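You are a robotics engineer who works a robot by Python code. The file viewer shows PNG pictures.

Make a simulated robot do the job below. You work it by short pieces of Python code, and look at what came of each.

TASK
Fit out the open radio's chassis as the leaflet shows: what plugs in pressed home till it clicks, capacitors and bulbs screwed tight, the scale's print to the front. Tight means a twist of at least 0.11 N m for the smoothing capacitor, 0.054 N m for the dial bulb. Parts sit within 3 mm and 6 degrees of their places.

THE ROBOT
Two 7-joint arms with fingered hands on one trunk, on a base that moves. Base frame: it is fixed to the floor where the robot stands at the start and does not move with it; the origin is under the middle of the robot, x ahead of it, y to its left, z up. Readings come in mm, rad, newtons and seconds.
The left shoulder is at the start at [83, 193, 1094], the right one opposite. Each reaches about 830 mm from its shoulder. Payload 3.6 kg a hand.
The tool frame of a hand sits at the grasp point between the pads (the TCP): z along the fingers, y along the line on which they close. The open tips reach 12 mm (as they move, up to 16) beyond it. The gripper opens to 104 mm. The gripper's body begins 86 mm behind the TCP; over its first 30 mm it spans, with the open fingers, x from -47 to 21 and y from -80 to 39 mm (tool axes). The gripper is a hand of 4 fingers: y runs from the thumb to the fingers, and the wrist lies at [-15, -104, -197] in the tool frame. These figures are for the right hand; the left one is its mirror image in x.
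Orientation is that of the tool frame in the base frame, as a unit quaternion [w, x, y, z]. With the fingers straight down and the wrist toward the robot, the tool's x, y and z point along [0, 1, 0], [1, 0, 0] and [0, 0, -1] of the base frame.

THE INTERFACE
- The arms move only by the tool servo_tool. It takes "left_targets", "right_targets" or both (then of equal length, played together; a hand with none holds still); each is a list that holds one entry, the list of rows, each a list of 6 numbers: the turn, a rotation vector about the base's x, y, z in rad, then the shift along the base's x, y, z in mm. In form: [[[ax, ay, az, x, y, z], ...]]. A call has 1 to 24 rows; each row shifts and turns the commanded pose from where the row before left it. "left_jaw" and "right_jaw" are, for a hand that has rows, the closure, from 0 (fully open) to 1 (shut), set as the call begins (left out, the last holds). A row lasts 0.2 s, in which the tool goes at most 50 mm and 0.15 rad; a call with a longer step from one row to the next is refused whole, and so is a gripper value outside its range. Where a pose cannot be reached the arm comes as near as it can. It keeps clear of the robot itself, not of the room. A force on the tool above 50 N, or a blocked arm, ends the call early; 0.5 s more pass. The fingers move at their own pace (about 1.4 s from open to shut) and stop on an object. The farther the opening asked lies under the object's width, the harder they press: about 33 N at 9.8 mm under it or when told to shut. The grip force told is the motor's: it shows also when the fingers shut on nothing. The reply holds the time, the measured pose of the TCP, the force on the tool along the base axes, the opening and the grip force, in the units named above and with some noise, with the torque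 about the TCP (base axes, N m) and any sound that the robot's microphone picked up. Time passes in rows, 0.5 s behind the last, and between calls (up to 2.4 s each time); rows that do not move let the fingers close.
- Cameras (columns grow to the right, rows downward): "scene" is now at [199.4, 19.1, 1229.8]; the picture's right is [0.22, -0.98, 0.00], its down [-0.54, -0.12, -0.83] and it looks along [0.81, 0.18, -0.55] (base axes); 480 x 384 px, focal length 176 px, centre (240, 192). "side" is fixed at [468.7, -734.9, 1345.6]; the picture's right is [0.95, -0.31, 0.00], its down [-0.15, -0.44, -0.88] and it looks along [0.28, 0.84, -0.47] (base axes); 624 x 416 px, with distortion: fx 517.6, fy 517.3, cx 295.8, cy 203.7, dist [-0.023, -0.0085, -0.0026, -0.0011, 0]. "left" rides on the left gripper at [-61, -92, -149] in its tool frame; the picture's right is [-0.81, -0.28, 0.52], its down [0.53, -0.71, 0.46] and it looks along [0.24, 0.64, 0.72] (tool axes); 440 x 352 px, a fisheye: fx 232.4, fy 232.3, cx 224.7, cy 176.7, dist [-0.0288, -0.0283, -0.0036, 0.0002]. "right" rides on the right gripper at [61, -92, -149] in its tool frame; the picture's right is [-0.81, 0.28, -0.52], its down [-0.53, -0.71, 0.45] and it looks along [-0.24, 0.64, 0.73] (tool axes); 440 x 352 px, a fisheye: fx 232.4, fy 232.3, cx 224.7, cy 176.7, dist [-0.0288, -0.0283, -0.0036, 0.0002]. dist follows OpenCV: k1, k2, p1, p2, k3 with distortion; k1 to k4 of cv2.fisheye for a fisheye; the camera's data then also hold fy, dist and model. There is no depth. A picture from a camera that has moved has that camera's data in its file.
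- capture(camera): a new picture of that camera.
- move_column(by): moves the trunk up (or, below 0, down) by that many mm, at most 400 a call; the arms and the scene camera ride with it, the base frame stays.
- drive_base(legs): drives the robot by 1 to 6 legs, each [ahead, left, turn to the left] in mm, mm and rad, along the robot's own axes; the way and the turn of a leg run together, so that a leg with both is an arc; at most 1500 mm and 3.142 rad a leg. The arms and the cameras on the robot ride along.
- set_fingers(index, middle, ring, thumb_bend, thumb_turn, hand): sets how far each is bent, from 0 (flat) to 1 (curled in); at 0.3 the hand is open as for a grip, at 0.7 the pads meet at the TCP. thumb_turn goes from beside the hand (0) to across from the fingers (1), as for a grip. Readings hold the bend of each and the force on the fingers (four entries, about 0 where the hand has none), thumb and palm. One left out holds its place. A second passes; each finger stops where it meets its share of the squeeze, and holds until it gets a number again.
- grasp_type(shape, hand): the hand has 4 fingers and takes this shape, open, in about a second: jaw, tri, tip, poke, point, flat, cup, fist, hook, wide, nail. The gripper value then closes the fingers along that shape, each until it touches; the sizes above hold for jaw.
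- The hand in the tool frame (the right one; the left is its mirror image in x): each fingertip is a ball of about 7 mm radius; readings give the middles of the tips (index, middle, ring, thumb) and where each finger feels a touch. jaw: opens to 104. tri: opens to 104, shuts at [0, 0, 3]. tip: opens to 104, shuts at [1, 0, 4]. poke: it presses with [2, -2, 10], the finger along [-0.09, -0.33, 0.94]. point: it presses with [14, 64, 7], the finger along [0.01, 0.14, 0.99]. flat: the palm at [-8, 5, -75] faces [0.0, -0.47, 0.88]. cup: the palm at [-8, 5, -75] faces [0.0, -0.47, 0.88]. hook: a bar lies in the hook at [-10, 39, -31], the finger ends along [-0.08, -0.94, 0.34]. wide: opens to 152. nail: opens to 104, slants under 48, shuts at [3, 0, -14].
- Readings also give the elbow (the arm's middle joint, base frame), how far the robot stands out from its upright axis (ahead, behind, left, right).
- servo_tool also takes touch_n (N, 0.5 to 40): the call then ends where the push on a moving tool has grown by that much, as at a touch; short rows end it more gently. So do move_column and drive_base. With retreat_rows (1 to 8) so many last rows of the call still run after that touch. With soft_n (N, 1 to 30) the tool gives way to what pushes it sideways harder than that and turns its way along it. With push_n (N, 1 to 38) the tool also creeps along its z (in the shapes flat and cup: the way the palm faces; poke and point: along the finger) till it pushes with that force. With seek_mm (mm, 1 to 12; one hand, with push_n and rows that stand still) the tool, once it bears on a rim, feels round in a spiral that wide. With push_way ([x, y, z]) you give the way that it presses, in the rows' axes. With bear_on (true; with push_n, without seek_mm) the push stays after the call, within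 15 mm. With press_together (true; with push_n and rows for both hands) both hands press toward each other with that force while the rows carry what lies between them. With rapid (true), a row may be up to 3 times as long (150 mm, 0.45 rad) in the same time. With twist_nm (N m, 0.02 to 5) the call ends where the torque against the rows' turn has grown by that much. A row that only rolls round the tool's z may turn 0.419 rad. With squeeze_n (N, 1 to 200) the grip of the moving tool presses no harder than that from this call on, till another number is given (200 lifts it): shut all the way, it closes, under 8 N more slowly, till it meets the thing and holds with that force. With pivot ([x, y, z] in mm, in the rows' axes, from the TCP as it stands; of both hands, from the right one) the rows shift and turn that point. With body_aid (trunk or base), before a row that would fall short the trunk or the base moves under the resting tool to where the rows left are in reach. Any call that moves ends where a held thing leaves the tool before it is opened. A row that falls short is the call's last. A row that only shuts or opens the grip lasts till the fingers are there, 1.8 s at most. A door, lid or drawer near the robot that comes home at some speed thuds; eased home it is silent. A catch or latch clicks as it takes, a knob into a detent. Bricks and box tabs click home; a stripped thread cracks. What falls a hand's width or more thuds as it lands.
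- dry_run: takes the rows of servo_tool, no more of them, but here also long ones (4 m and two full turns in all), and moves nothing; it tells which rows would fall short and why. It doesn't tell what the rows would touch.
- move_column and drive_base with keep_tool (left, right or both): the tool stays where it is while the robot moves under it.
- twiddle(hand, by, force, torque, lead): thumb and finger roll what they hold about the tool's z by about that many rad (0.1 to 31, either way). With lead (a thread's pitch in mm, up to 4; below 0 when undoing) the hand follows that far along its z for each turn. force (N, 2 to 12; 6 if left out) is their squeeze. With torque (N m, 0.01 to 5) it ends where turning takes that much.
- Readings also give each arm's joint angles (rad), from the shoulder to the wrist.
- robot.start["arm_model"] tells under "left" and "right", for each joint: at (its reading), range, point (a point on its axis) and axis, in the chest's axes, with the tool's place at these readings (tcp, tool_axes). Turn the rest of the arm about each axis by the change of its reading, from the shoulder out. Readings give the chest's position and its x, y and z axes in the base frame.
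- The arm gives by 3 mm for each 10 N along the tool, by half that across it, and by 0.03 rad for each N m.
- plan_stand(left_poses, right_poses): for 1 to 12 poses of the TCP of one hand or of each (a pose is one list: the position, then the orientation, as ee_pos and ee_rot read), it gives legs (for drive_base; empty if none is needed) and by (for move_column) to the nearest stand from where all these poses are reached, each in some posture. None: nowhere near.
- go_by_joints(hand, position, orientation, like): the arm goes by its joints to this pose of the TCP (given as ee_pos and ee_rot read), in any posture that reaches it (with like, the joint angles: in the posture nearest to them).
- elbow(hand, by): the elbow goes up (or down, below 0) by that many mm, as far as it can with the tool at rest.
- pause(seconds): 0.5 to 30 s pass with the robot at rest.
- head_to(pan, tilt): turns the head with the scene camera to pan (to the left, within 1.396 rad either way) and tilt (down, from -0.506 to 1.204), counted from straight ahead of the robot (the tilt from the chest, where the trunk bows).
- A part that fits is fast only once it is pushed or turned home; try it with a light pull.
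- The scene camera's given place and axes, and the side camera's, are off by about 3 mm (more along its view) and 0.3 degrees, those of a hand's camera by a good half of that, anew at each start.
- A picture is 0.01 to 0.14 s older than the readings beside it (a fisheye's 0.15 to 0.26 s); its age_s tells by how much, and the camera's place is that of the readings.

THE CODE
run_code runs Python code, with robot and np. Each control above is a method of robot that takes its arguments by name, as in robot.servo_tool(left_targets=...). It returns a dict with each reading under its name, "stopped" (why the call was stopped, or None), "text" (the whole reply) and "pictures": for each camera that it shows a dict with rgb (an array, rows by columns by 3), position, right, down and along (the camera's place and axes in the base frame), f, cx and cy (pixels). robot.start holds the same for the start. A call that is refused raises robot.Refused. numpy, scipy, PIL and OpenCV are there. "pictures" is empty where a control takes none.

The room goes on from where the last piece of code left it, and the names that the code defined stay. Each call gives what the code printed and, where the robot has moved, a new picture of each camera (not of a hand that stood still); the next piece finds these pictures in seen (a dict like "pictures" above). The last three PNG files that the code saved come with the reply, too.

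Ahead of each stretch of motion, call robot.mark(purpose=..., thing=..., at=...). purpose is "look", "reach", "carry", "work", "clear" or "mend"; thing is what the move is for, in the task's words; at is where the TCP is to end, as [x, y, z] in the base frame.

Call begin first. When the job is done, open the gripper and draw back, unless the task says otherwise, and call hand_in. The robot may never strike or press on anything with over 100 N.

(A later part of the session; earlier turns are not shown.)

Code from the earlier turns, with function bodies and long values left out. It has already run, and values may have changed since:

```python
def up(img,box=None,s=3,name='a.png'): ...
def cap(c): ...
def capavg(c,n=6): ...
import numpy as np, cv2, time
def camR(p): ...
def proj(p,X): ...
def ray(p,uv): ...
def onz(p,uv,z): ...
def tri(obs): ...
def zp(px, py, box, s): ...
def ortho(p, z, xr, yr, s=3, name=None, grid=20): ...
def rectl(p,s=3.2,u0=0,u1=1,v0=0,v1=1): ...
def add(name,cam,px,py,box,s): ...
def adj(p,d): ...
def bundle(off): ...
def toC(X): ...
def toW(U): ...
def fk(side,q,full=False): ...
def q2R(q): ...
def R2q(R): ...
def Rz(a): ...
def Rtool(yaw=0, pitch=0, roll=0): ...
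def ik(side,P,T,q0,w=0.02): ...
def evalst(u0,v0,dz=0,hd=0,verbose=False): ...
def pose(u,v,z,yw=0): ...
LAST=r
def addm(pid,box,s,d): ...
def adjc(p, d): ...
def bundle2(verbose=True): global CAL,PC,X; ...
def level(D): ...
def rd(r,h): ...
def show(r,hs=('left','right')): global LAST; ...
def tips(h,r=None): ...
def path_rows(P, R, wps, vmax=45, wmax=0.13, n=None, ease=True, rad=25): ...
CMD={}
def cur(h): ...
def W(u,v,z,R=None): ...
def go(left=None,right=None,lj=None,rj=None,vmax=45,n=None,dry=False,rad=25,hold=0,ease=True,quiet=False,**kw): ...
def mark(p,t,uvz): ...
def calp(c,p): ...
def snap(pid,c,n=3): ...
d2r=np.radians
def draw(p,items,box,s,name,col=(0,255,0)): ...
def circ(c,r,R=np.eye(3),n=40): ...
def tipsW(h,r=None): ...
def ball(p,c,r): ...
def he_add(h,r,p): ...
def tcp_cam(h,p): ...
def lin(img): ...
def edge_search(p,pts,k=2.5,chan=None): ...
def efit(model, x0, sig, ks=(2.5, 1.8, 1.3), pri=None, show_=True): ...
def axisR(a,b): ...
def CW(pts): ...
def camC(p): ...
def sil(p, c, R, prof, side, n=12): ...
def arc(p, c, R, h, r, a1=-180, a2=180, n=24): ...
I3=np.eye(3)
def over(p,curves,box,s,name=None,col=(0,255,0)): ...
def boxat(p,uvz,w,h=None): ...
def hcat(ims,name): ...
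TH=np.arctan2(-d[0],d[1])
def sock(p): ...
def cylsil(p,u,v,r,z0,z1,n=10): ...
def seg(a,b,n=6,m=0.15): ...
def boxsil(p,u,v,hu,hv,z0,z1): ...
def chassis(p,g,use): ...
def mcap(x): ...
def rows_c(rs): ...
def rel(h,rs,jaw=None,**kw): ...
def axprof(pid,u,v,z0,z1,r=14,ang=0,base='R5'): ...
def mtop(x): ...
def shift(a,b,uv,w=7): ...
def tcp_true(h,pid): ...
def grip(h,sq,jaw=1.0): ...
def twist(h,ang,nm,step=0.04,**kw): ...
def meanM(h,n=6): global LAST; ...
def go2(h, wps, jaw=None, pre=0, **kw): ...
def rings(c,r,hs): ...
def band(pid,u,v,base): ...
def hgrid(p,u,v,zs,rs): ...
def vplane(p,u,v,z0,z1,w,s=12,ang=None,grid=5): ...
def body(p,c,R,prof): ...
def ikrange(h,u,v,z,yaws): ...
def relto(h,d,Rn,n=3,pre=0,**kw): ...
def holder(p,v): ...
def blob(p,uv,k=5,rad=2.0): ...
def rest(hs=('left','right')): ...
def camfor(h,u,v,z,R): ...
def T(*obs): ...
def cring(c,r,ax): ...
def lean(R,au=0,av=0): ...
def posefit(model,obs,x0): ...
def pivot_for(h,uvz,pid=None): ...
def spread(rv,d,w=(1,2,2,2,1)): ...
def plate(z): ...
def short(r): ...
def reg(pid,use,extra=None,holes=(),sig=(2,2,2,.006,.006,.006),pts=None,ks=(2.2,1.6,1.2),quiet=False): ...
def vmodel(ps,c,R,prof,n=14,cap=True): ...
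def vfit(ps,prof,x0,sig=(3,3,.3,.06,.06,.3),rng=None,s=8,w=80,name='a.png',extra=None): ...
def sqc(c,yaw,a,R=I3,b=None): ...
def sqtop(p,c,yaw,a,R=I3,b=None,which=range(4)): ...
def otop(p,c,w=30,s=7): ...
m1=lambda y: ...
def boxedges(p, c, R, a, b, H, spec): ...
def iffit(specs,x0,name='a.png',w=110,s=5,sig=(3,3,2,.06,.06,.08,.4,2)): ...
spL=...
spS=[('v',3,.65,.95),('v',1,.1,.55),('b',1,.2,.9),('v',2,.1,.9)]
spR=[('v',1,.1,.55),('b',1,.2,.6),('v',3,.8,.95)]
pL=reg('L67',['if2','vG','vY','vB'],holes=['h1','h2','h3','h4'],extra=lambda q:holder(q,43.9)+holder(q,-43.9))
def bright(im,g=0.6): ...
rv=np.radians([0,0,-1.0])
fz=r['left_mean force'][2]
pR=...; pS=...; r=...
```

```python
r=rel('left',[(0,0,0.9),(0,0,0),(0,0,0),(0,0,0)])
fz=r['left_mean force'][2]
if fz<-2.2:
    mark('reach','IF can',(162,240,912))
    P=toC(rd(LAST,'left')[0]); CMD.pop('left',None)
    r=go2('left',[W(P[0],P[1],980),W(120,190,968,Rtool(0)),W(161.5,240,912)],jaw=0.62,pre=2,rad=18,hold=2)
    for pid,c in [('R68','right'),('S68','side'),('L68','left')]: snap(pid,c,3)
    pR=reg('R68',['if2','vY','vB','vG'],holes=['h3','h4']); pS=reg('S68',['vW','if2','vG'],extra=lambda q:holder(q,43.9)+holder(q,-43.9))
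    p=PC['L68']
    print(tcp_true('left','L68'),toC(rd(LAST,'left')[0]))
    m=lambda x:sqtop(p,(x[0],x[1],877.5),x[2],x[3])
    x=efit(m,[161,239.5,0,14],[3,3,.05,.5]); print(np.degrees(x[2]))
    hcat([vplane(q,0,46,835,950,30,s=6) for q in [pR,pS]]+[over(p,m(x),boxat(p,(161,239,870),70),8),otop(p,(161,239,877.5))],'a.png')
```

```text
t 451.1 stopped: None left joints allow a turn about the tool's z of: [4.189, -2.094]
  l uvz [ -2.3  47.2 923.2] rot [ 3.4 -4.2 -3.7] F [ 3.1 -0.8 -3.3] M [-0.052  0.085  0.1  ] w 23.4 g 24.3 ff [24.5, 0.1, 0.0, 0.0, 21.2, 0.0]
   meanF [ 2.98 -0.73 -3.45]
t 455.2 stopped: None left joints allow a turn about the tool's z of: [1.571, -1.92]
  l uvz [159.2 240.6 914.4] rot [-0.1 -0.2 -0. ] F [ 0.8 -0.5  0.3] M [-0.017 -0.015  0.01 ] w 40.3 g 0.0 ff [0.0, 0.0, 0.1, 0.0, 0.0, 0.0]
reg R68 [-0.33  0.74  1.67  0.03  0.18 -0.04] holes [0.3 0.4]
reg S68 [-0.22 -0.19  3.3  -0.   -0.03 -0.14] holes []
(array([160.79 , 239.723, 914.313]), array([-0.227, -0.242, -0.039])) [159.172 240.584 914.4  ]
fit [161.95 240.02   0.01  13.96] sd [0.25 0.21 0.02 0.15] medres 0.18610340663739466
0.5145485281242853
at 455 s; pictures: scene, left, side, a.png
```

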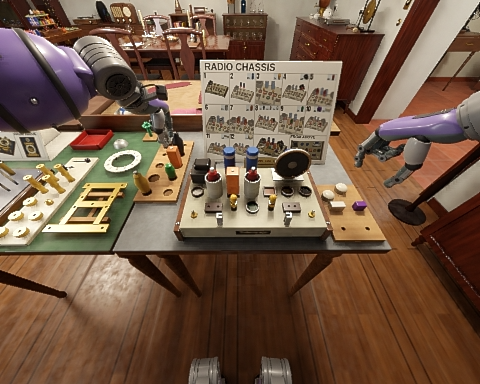

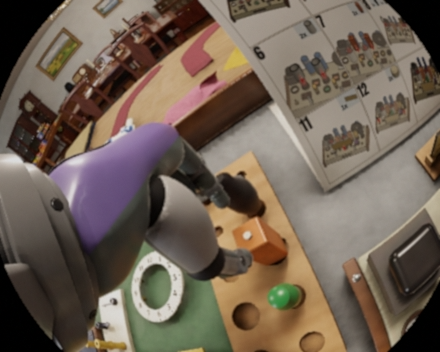

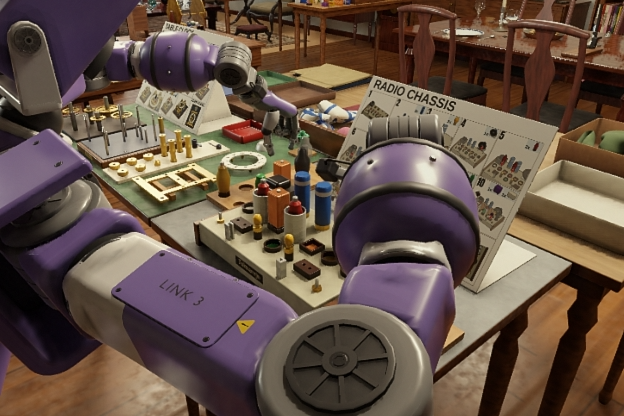

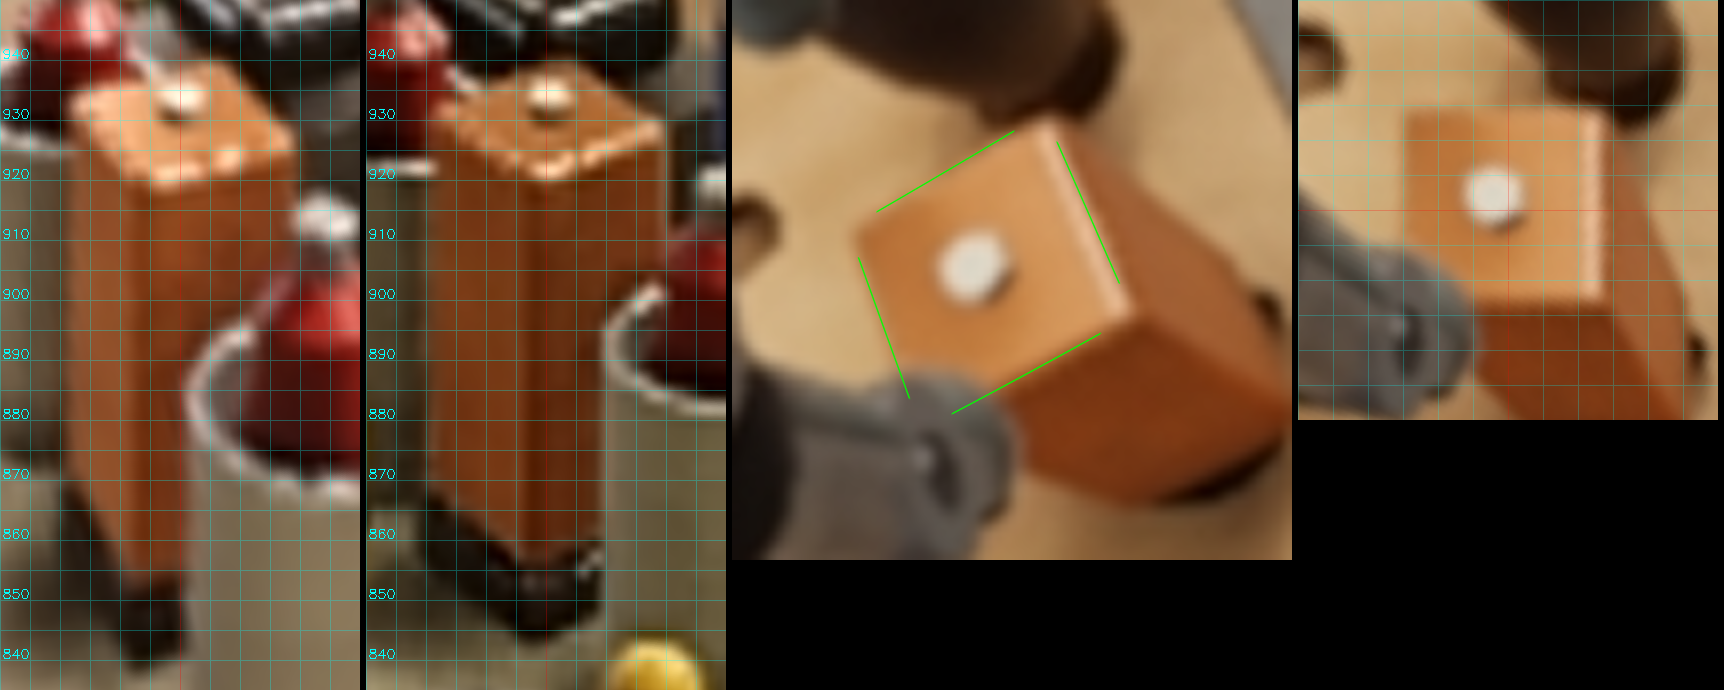

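```python
mark('reach','IF can',(160,241.5,872))
CMD.pop('left',None)
r=rel('left',[(0.7,1.0,-9),(0,0,-17),(0,0,-11),(0,0,-4.5)])
if not short(r): r=grip('left',18)
```

```text
t 456.4 stopped: None left joints allow a turn about the tool's z of: [1.571, -1.92]
  l uvz [161.8 240.1 872.1] rot [-0.1 -0.2 -0. ] F [1.4 0.4 0.5] M [ 0.026  0.011 -0.01 ] w 40.3 g 0.0 ff [0.0, 0.0, 0.0, 0.0, 0.0, 0.0]
t 457.9 stopped: None left joints allow a turn about the tool's z of: [1.571, -1.92]
  l uvz [161.8 240.2 872.2] rot [-0.1 -0.2 -0. ] F [-0.1  0.   0.2] M [0.007 0.019 0.01 ] w 23.7 g 18.1 ff [16.5, 0.1, 0.1, 0.0, 16.4, 0.0]
  tips [[0.2, 16.7, 3.6], [7.7, -3.4, -54.0], [25.3, -7.1, -60.8], [0.0, -21.8, 2.8]] bend [0.62, 0.97, 0.99, 0.59, 1.0] q [2.197, 0.827, -1.724, 1.588, 1.091, -1.012, 0.939] elbow [-171.  431. 1102.]
  touch [[-0.2, 12.7, 4.2], None, None, [-0.5, -17.9, 3.1]] meanF [ 0.02 -0.06  0.17]
at 458 s; pictures: scene, left, side
```

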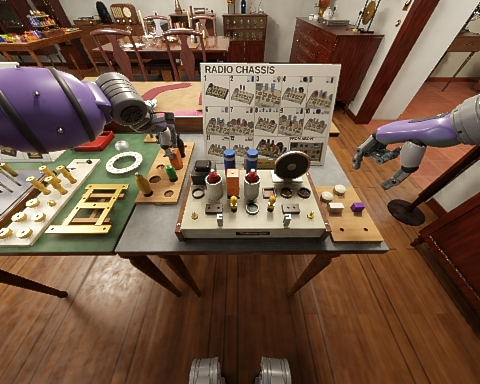

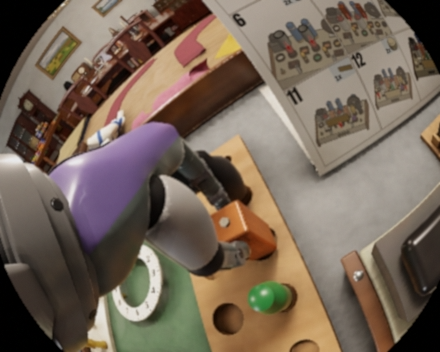

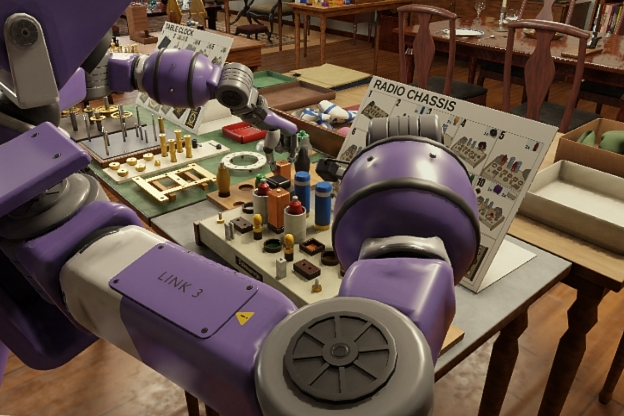

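```python
mark('carry','IF can',(2,-46,942))
P=toC(rd(LAST,'left')[0]); CMD.pop('left',None)
wp=[W(P[0],P[1],985),W(60,120,1024,Rtool(0)),W(2,-46,1028),W(2,-46,943)]
r=go2('left',wp,rad=16,dry=True)
if not short(r):
    r=go2('left',wp,rad=16,hold=2)
    tips('left')
    for pid,c in [('L69','left'),('R69','right'),('S69','side'),('C69','scene')]: snap(pid,c,4)
    pL=reg('L69',['vG','vY','vB'],holes=['h3','h4'],extra=lambda q:holder(q,-43.9)); pR=reg('R69',['vY','vB','vG'],holes=['h3','h4'],extra=lambda q:holder(q,-43.9)); pS=reg('S69',['vW','vG'],extra=lambda q:holder(q,43.9)+holder(q,-43.9)+[(q,sil(q,np.array([0,v,858.]),I3,[(0,19.3),(50,19.3)],s,12)) for v in (92,) for s in (1,-1)])
    print(tcp_true('left','L69'))
    hcat([vplane(p,0,-46,835,965,30,s=7) for p in [pL,pS,pR,PC['C69']]],'b.png')
    spS=[('v',3,.1,.95),('v',1,.1,.55),('b',1,.2,.9),('b',2,.1,.9),('v',2,.1,.9)]
    x=iffit([(pL,spL),(pS,spS),(pR,spS)],[0,-46,887,0,0,0,14.3,61],sig=(3,3,1.5,.06,.06,.08,.2,1))
```

```text
14 rows; ['every row is in reach', 'left fingertips at the last pose, as now bent (base frame): [[749.0, -18.0, 939.0], [726.0, -19.0, 996.0], [717.0, -4.0, 1004.0], [713.0, -33.0, 940.0]]']
t 461.3 stopped: None left joints allow a turn about the tool's z of: [3.316, -1.92]
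  l uvz [  0.  -46.3 943.9] rot [-0.2  0.   0.1] F [-0.4 -0.2 -0.5] M [-0.008  0.035 -0.01 ] w 23.4 g 18.3 ff [16.0, 0.0, 0.0, 0.0, 16.0, 0.0]
  tips [[0.2, 16.7, 3.6], [8.6, -3.0, -57.8], [25.5, -4.9, -64.3], [0.0, -21.8, 2.8]] bend [0.62, 1.0, 1.0, 0.59, 1.0] q [2.423, 0.204, -1.698, 1.901, 1.164, -1.506, 1.74] elbow [-103.  256. 1178.]
reg L69 [-0.83 -0.26  0.36 -0.13  0.07  0.17] holes [0.4 0.3]
reg R69 [-0.7   0.82  0.83  0.01  0.01 -0.05] holes [0.3 0.4]
reg S69 [-0.26 -0.17  0.37 -0.02 -0.04  0.02] holes []
(array([  2.6  , -45.883, 943.81 ]), array([-0.362, -0.157,  0.317]))
fit [  0.69 -46.82 886.99   0.04   0.02  -0.02  14.43  61.02] sd [0.31 0.31 0.47 0.01 0.01 0.01 0.12 0.7 ] medres 0.1945078179132695
bottom of body [  0.69 -46.82 886.99] lean [2.5 1.2] yaw -0.9 foot [  0.29 -47.01 878.  ]
at 461 s; pictures: scene, left, side, b.png, a.png
```

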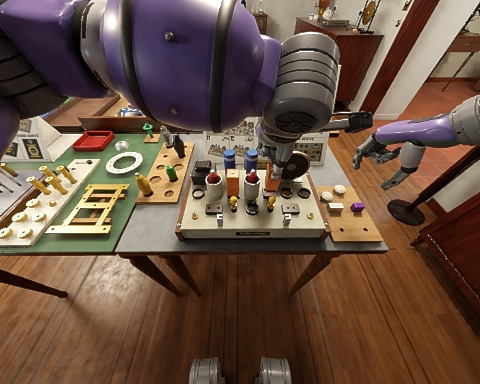

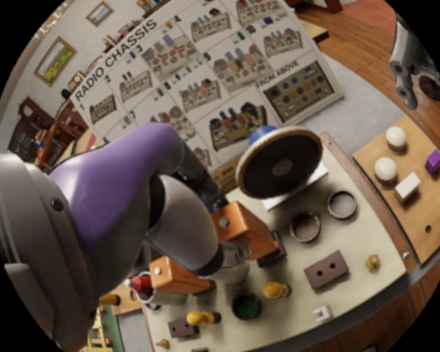

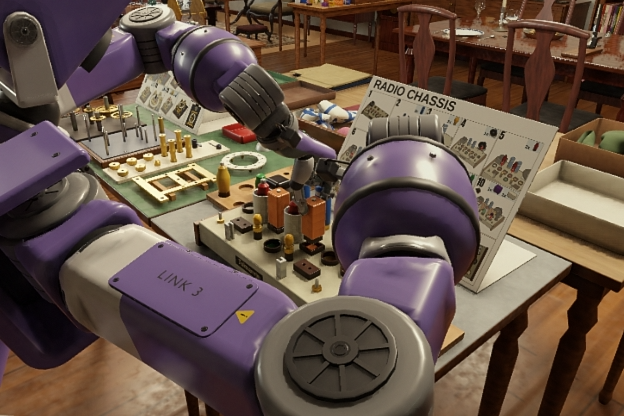

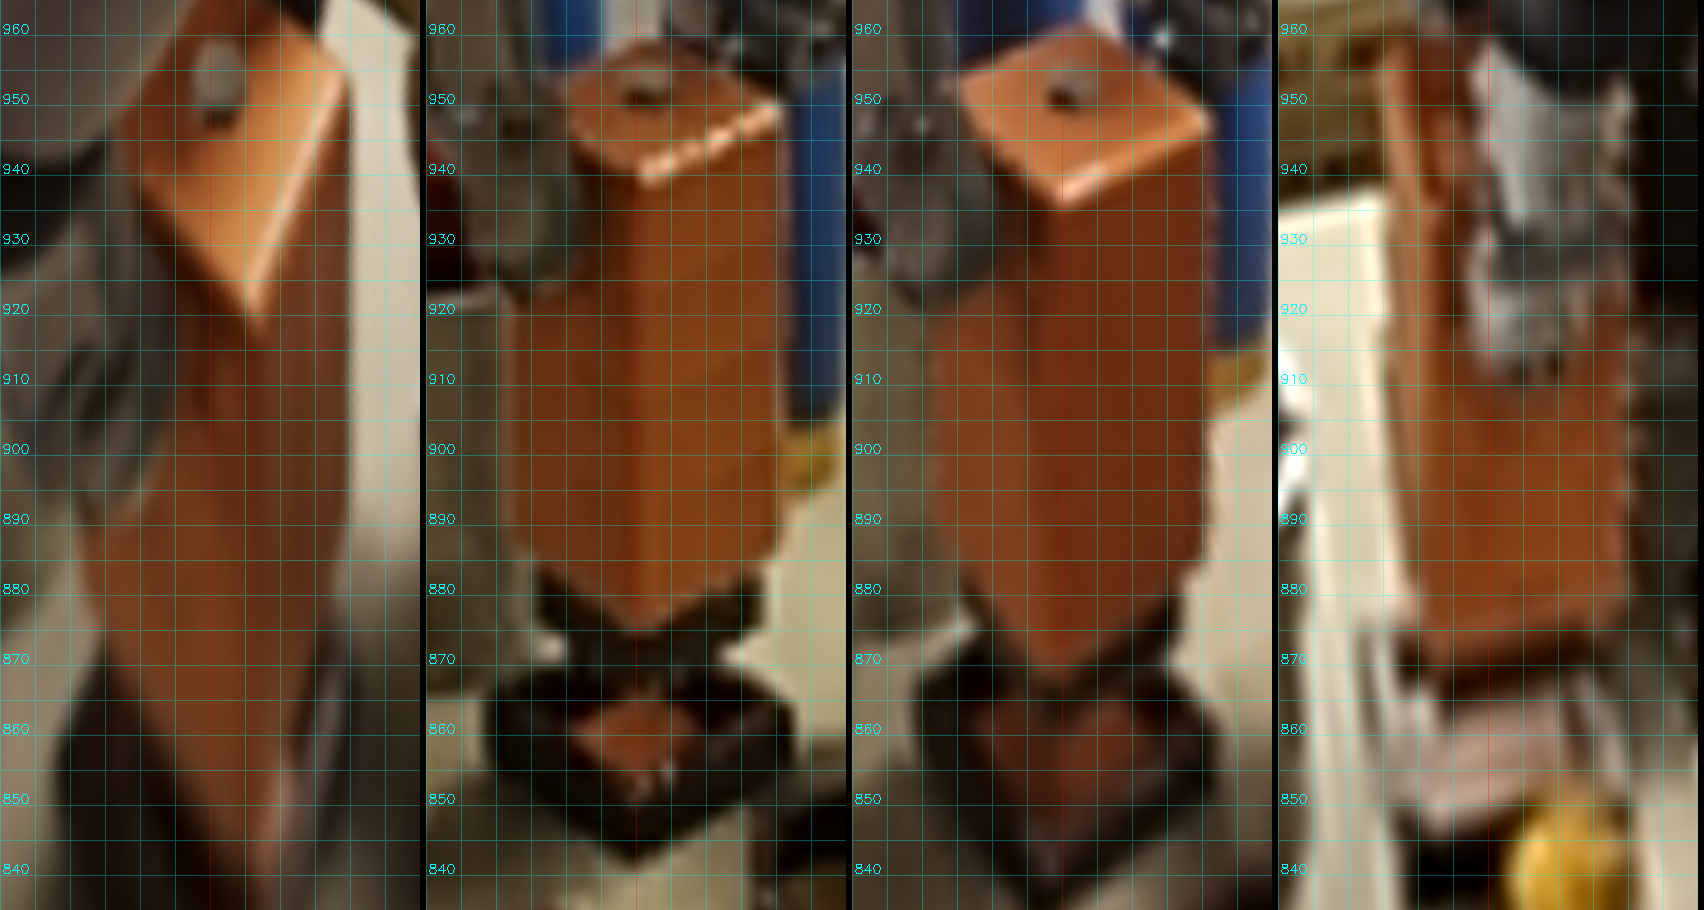

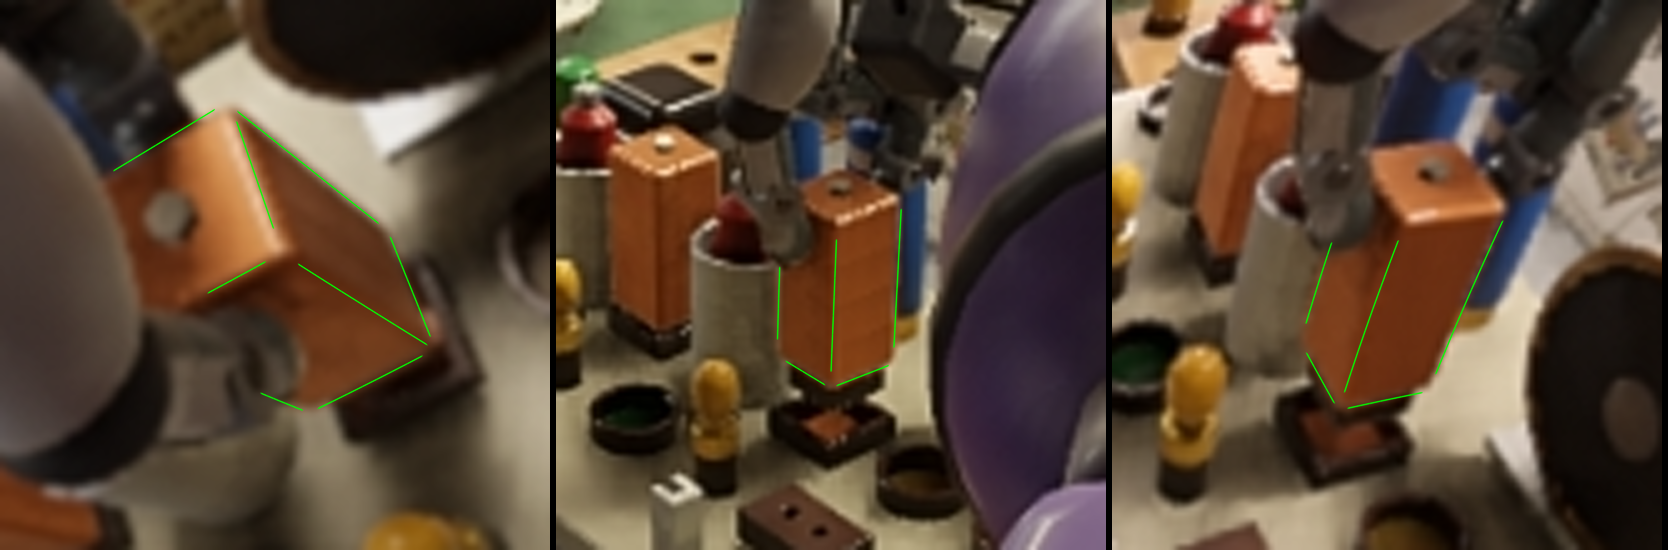

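```python
piv=[float(a) for a in Rz(TH)@np.array([-2.3,-1.1,-66.])]
rv=np.radians([1.0,-2.0,0.7])
r=rel('left',[tuple(rv/2)+(-0.25,0.5,-4),tuple(rv/2)+(-0.25,0.5,-4),(0,0,-1.5),(0,0,0),(0,0,0)],pivot=piv,squeeze_n=24)
for pid,c in [('L70','left'),('R70','right'),('S70','side'),('C70','scene')]: snap(pid,c,4)
pL=reg('L70',['vG','vY','vB'],holes=['h3','h4'],extra=lambda q:holder(q,-43.9)); pR=reg('R70',['vY','vB','vG'],holes=['h3','h4'],extra=lambda q:holder(q,-43.9)); pS=reg('S70',['vW','vG'],extra=lambda q:holder(q,43.9)+holder(q,-43.9)+[(q,sil(q,np.array([0,v,858.]),I3,[(0,19.3),(50,19.3)],s,12)) for v in (92,) for s in (1,-1)])
print(tcp_true('left','L70'))
hcat([bright(vplane(p,0,-46,825,900,28,s=8)) for p in [pL,pS,pR,PC['C70']]],'b.png')
x=iffit([(pL,spL),(pS,spS),(pR,spS)],[0,-46,878,0,0,0,14.3,61],sig=(3,3,1.5,.06,.06,.08,.2,1))
```

```text
t 462.4 stopped: None left joints allow a turn about the tool's z of: [3.665, -1.92]
  l uvz [ -2.3 -44.7 934.1] rot [ 1.  -1.8  0.6] F [-0.6 -0.5 -0.6] M [-0.007 -0.019 -0.01 ] w 21.0 g 23.7 ff [22.4, 0.0, 0.0, 0.0, 22.4, 0.0]
   meanF [-0.23  0.31 -0.65]
reg L70 [-0.48  0.32  0.38 -0.14 -0.05  0.22] holes [0.2 0.2]
reg R70 [-0.67  1.13  1.26  0.02  0.08 -0.09] holes [0.2 0.5]
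reg S70 [-0.   -0.11  0.2  -0.04 -0.02  0.1 ] holes []
(array([ -0.267, -45.532, 933.934]), array([ 0.841, -2.028,  0.782]))
fit [ -0.99 -47.2  878.31   0.01   0.01   0.01  14.31  60.97] sd [0.35 0.35 0.52 0.01 0.01 0.01 0.11 0.7 ] medres 0.19775300610663296
bottom of body [ -0.99 -47.2  878.31] lean [0.7 0.7] yaw 0.9 foot [ -1.1  -47.32 869.32]
at 462 s; pictures: scene, left, side, b.png, a.png
```

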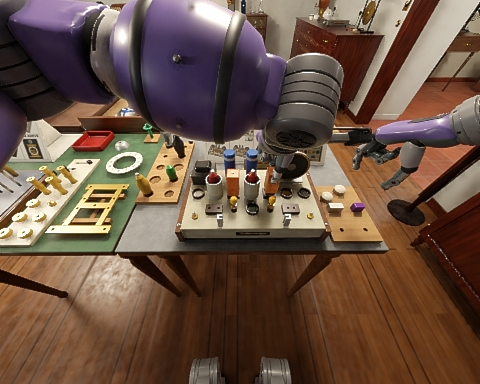

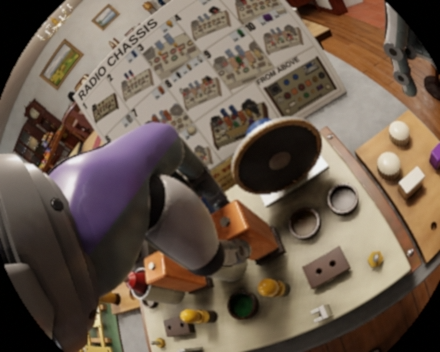

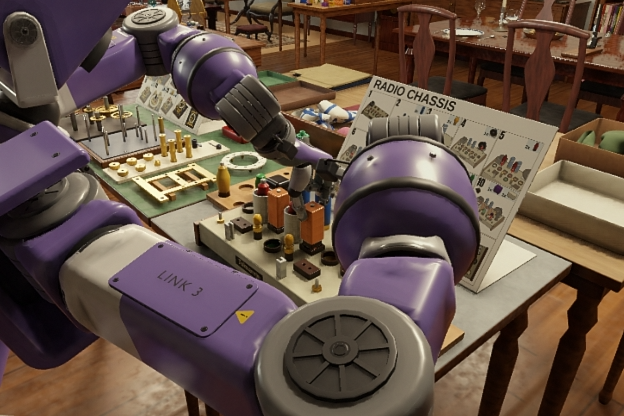

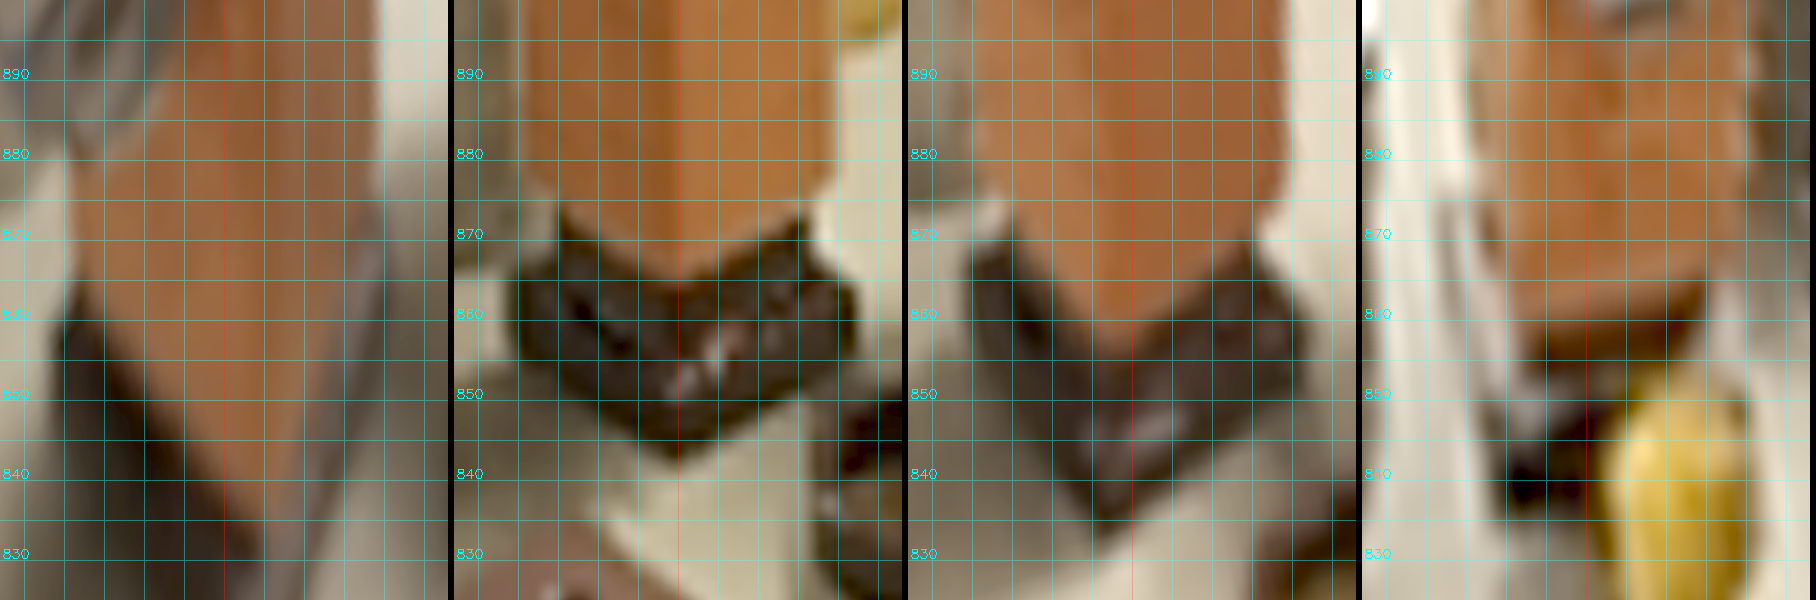

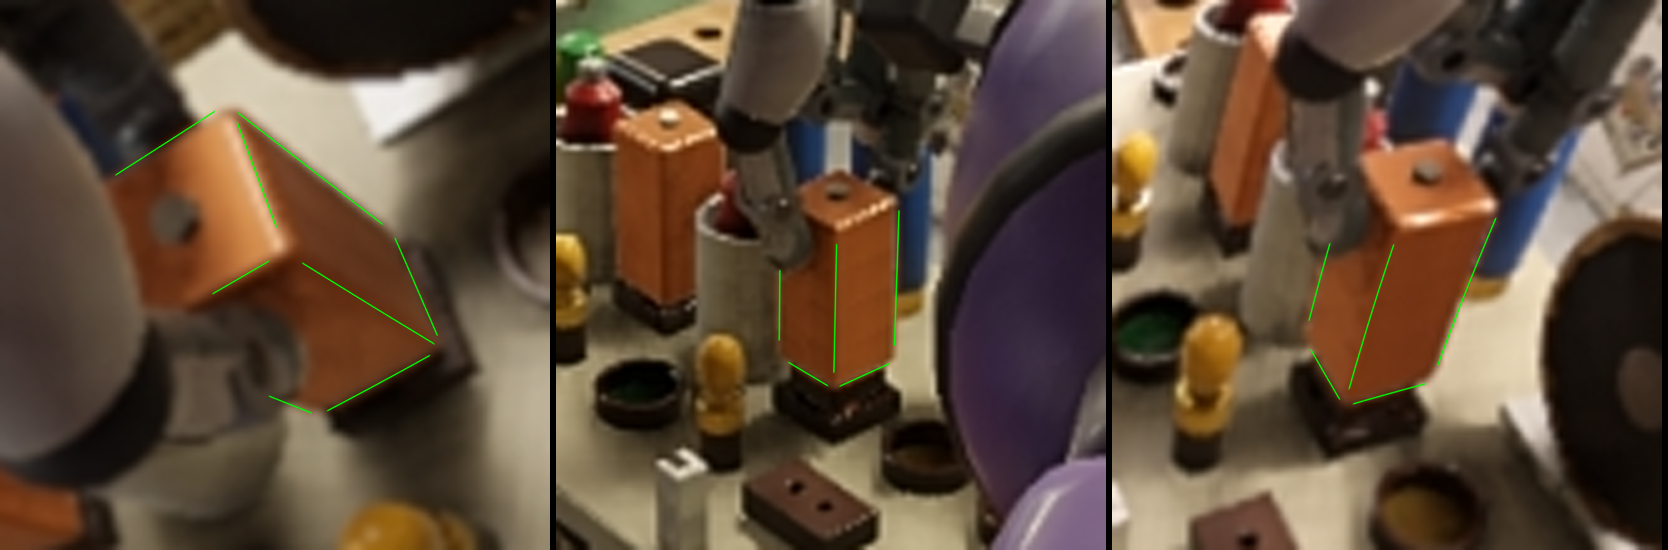

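```python
mark('work','IF can',(-1.4,-43.6,923))
r=rel('left',[(0,0,-0.005,0.9,1.1,0)]+[(0,0,-1.8)]*10,touch_n=5); tips('left')
```

```text
t 464.8 stopped: stopped in row 10 (left hand): the force on the tool changed by as much as was asked; the commanded pose now lies on the row's line, as far along as the tool got left joints allow a turn about the tool's z of: [3.665, -1.745] | heard: snap | stopped in row 10 (left hand): the force on the tool changed by as much as was asked; the commanded pose now lies on the row's line, as far along as the tool got
  l uvz [  0.6 -45.  923.2] rot [ 0.9 -1.7  0.6] F [ 1.2  0.2 -0.1] M [-0.047  0.072  0.   ] w 20.7 g 23.8 ff [23.6, 0.0, 0.0, 0.0, 22.2, 0.0]
  tips [[-0.1, 17.1, 4.6], [8.3, -3.2, -59.2], [25.5, -4.9, -64.3], [-1.4, -21.5, 3.0]] bend [0.61, 1.0, 1.0, 0.59, 1.0] q [2.395, 0.187, -1.738, 1.927, 1.094, -1.522, 1.794] elbow [-101.  251. 1166.]
at 465 s; pictures: scene, left, side
```

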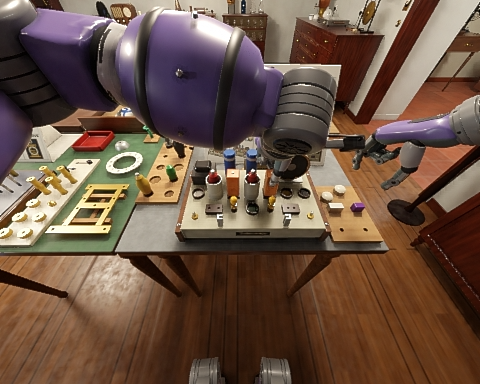

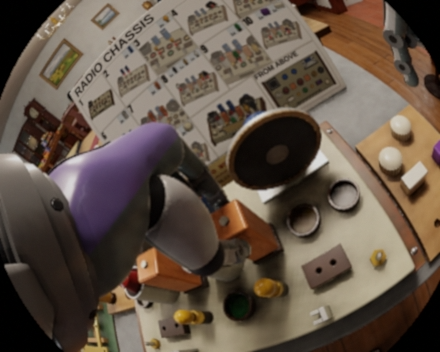

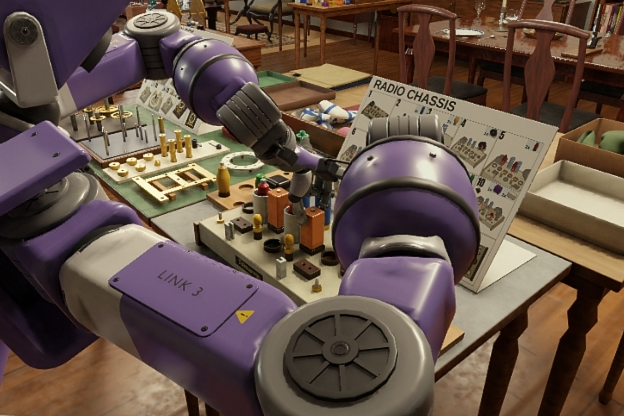

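```python
r=rel('left',[(0,0,1.0),(0,0,1.0),(0,0,0),(0,0,0),(0,0,0)])
fz=r['left_mean force'][2]
if fz<-2.2:
    P=toC(rd(LAST,'left')[0]); CMD.pop('left',None)
    wp=[W(P[0]-1,P[1],990),W(150,180,985,Rtool(d2r(-65))),W(222,237.5,960,Rtool(d2r(-90))),W(222,237.5,925)]
    r=go2('left',wp,rad=18,dry=True)
    if not short(r):
        mark('reach','black valve',(222,237.5,925))
        r=go2('left',wp,jaw=0.62,pre=2,rad=18,hold=2)
        for pid,c in [('R71','right'),('S71','side'),('L71','left')]: snap(pid,c,3)
        pR=reg('R71',['vY','vB','vG'],holes=['h3','h4'],extra=lambda q:holder(q,-43.9)); pS=reg('S71',['vW','vG'],extra=lambda q:holder(q,43.9)+holder(q,-43.9)+[(q,sil(q,np.array([0,92,858.]),I3,[(0,19.3),(50,19.3)],s,12)) for s in (1,-1)])
        print(tcp_true('left','L71'),toC(rd(LAST,'left')[0]))
        hcat([vplane(pS,0,-46,835,950,25,s=6)]+[bright(vplane(PC[k],221,239,795,910,28,s=6)) for k in ['L71','S71','L64','L55']],'a.png')
```

```text
t 465.9 stopped: None left joints allow a turn about the tool's z of: [3.665, -1.92]
  l uvz [  0.5 -45.  923.6] rot [ 0.9 -1.7  0.5] F [ 1.   0.6 -5.1] M [-0.019  0.061  0.02 ] w 20.3 g 24.4 ff [22.6, 0.0, 0.0, 0.0, 22.1, 0.1]
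   meanF [ 1.33  1.17 -4.38]
16 rows; ['left hand would fall short: row 13, 14, 15 (row 13: the arm is stretched; short by 4.0 mm and 0.017 rad; no clear posture reaches the last pose from here; it does with the base 100.0 mm ahead and 0.0 to the left; it does with the tool turned by [0.192, -0.489, 0.0] rad about the base axes; with body_aid the robot looks for a place from which the rows are in reach)', 'left fingertips at the last pose, as now bent (base frame): [[840.0, 304.0, 923.0], [840.0, 325.0, 986.0], [854.0, 334.0, 992.0], [825.0, 339.0, 924.0]]']
t 470.7 stopped: None left hand out of reach, approached as far as the arm can: row 15 (row 15: the arm is stretched; short by 5.0 mm and 0.017 rad) | left joints allow a turn about the tool's z of: [0.0, -2.967]
  l uvz [189.4 212.7 973. ] rot [ -0.5  -0.3 -79.2] F [ 1.1 -0.1 -0.1] M [ 0.035  0.008 -0.01 ] w 41.2 g 0.1 ff [0.0, 0.0, 0.1, 0.0, 0.0, 0.1]
reg R71 [-0.71  1.05  1.01  0.03 -0.   -0.05] holes [0.2 0.3]
reg S71 [-0.05 -0.09  0.15 -0.04 -0.02  0.12] holes []
(array([188.005, 213.336, 972.505]), array([ -0.621,  -0.349, -79.06 ])) [189.412 212.671 973.   ]
at 471 s; pictures: scene, left, side, a.png
```

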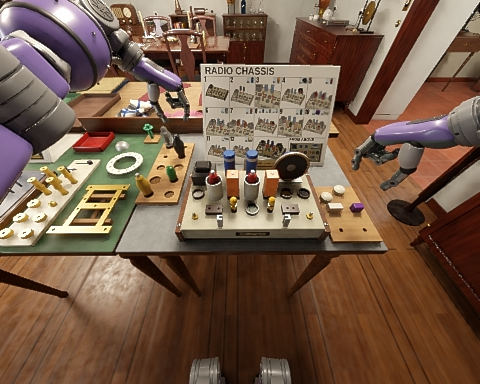

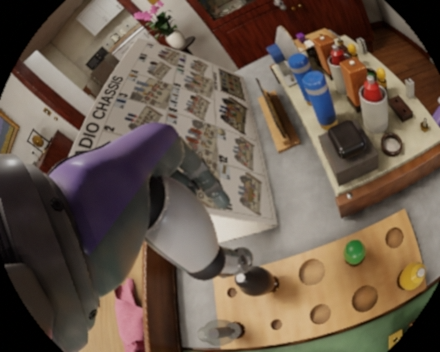

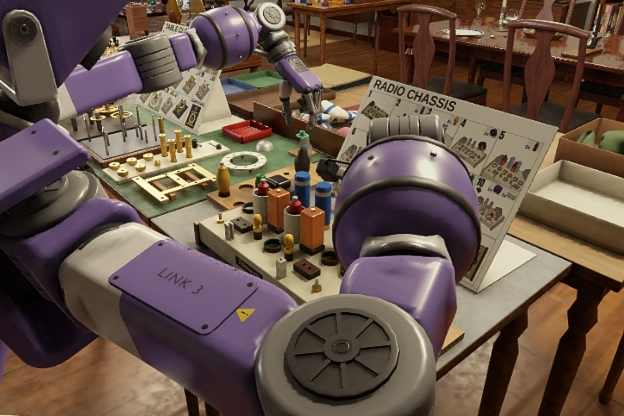

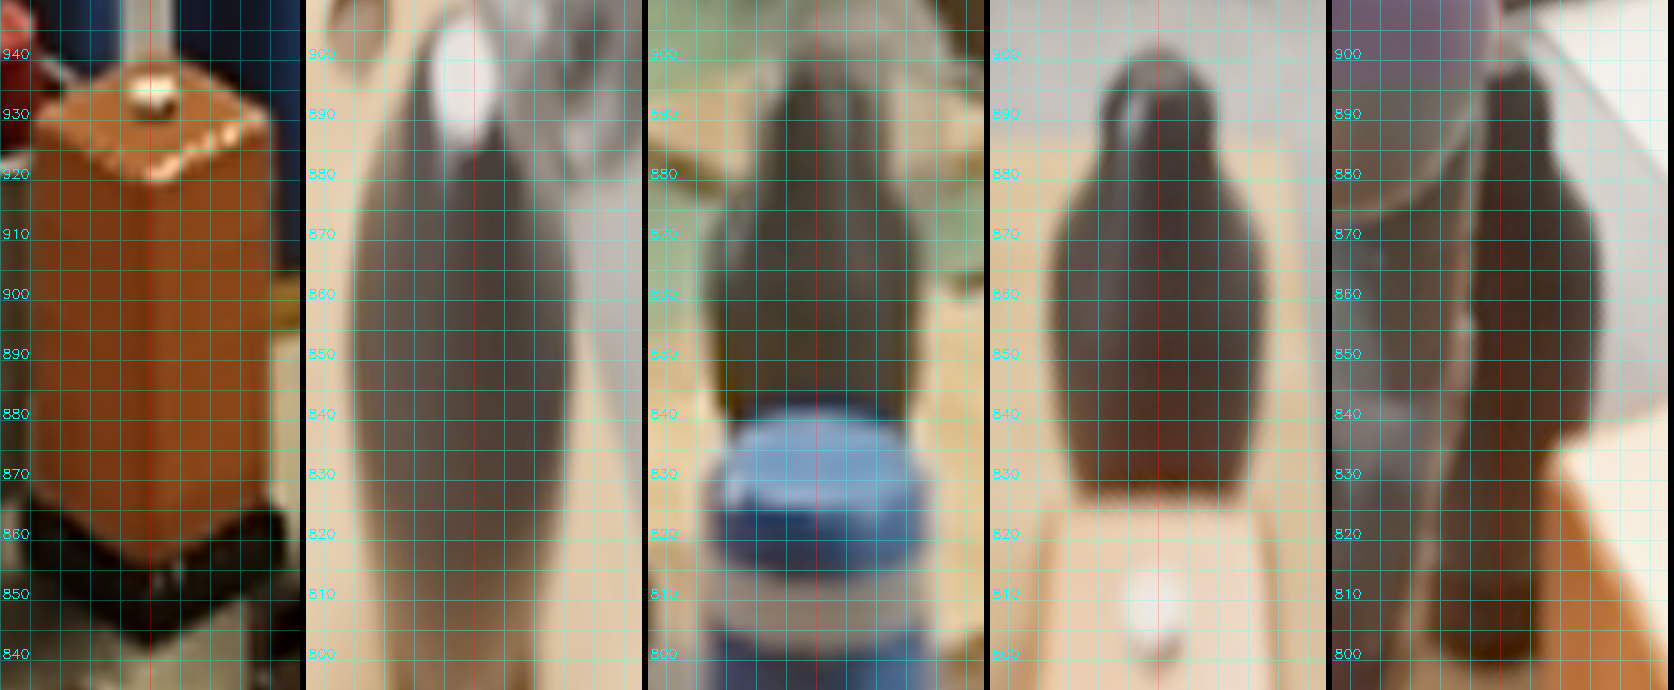

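```python
def short(r): return ('out of reach' in r['text']) or ('fall short' in r['text']) or bool(r.get('stopped'))
CMD.pop('left',None); CMD.pop('right',None)
Lw=[W(222,238,955,Rtool(d2r(-40))),W(222,238,925)]; Rw=[W(-20,-286,895,Rtool(d2r(0)))]
r=go(left=Lw,right=Rw,rad=15,dry=True)
if not short(r):
    mark('reach','black valve',(222,238,925))
    r=go(left=Lw,right=Rw,rad=15,lj=0.66,rj=0.66,hold=2)
    for pid,c in [('R72','right'),('S72','side'),('L72','left')]: snap(pid,c,4)
    print(tcp_true('left','L72'),toC(rd(LAST,'left')[0]))
    hcat([bright(vplane(PC[k],221,239,795,910,28,s=6)) for k in ['L72','S72']],'a.png')
```

```text
8 rows; every row is in reach
left fingertips at the last pose, as now bent (base frame): [[860.0, 313.0, 921.0], [833.0, 331.0, 972.0], [836.0, 347.0, 980.0], [808.0, 330.0, 922.0]]
right fingertips at the last pose, as now bent (base frame): [[832.0, -244.0, 891.0], [802.0, -266.0, 942.0], [805.0, -282.0, 951.0], [771.0, -268.0, 892.0]]
t 472.8 stopped: None left joints allow a turn about the tool's z of: [0.349, -2.094] | right joints allow a turn about the tool's z of: [5.585, -0.349]
  l uvz [221.6 239.2 924.7] rot [  0.1   0.3 -39.9] F [-0.6  1.  -0.1] M [ 0.022  0.002 -0.02 ] w 35.9 g 0.0 ff [0.0, 0.0, 0.0, 0.0, 0.1, 0.0]
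  r uvz [ -18.8 -285.3  895.6] rot [-0.2 -0.1 -0. ] F [-1. -0.  0.] M [ 0.009 -0.004 -0.01 ] w 37.3 g 0.0 ff [0.0, 0.0, 0.0, 0.0, 0.1, 0.0]
(array([223.225, 238.944, 925.001]), array([  0.043,   0.208, -39.84 ])) [221.551 239.192 924.7  ]
at 473 s; pictures: scene, right, left, side, a.png
```

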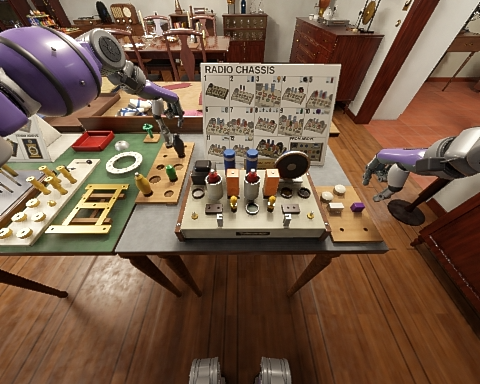

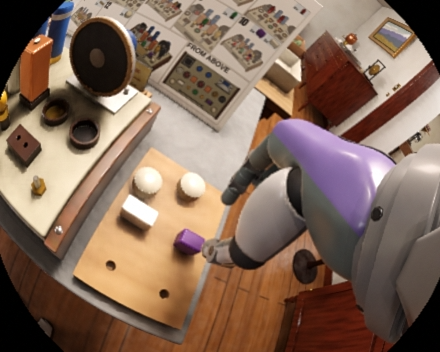

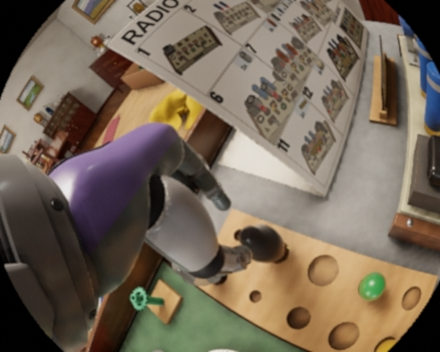

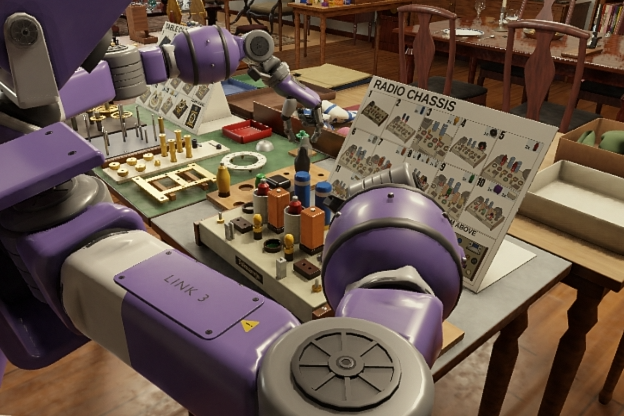

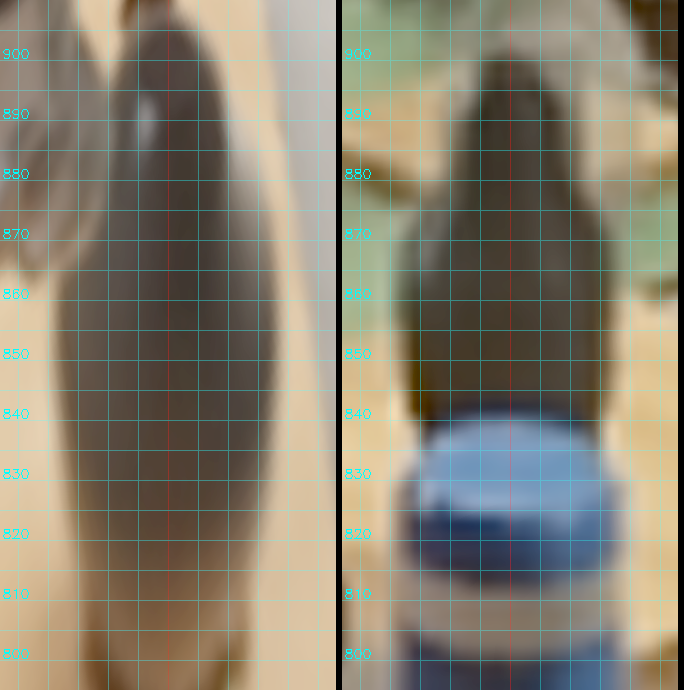

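```python
CMD.pop('left',None)
r=rel('left',[(-0.8,-0.3,-8),(0,0,-15),(0,0,-8),(0,0,-3.5)])
if not short(r): r=grip('left',18)
```

```text
t 474.1 stopped: None left joints allow a turn about the tool's z of: [0.349, -2.094]
  l uvz [221.8 238.7 889.6] rot [ -0.1   0.4 -39.9] F [ 0.4 -0.1 -0.3] M [ 0.015 -0.017  0.01 ] w 35.9 g 0.0 ff [0.0, 0.0, 0.0, 0.0, 0.0, 0.0]
t 475.2 stopped: None left joints allow a turn about the tool's z of: [0.349, -2.094]
  l uvz [221.7 238.7 889.8] rot [ -0.1   0.4 -39.9] F [ 0.4 -1.   0.1] M [-0.03  -0.021  0.01 ] w 23.1 g 18.3 ff [10.5, 0.0, 0.0, 0.0, 10.3, 0.0]
  tips [[-0.3, 17.3, 4.4], [8.0, -2.6, -48.9], [24.6, -6.7, -57.2], [0.6, -18.4, 3.8]] bend [0.62, 0.94, 0.96, 0.61, 1.0] q [2.124, 0.609, -1.545, 0.913, 1.824, -0.984, -0.471] elbow [-131.  376. 1088.]
  touch [[0.2, 13.6, 4.9], None, None, [-0.8, -13.3, 3.7]] meanF [-0.06 -0.06  0.31]
at 475 s; pictures: scene, left, side
```

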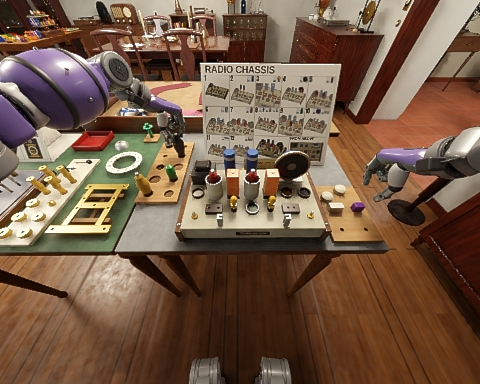

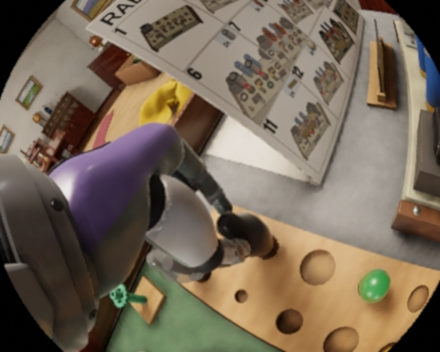

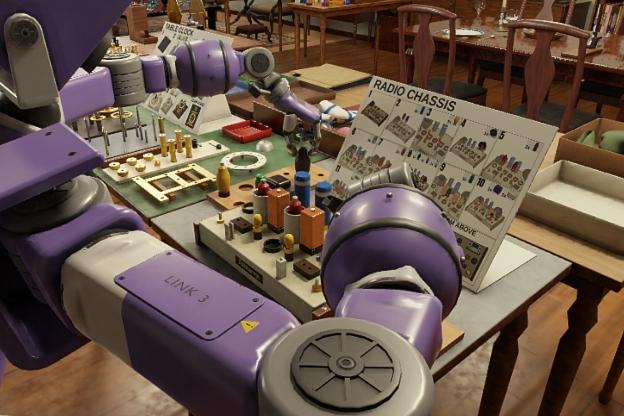

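```python
mark('carry','black valve',(0,-138,960))
snap('L73a','left',3)
r=rel('left',[(0,0,2),(0,0,2),(0,0,0),(0,0,0),(0,0,0)]); tips('left'); print(r['left_touch'])
snap('L73b','left',3)
hcat([bright(cv2.resize(PC[k]['rgb'][195:285,195:295],None,fx=8,fy=8,interpolation=cv2.INTER_CUBIC)) for k in ['L73a','L73b']],'a.png')
```

```text
t 476.3 stopped: None left joints allow a turn about the tool's z of: [0.349, -2.094]
  l uvz [222.3 238.8 893.9] rot [ -0.1   0.4 -39.9] F [-0.1  0.9 -1. ] M [-0.028  0.011  0.   ] w 21.0 g 18.0 ff [15.0, 0.0, 0.1, 0.0, 14.9, 0.1]
   meanF [ 0.19  0.03 -0.79]
  tips [[-0.3, 17.3, 4.4], [7.9, -3.2, -57.3], [24.7, -5.4, -64.4], [-0.3, -16.8, 1.9]] bend [0.62, 1.0, 1.0, 0.62, 1.0] q [2.131, 0.609, -1.543, 0.913, 1.822, -0.991, -0.469] elbow [-130.  375. 1089.]
[[-0.2, 13.3, 4.6], None, None, [0.1, -12.1, 4.8]]
at 476 s; pictures: scene, left, side, a.png
```

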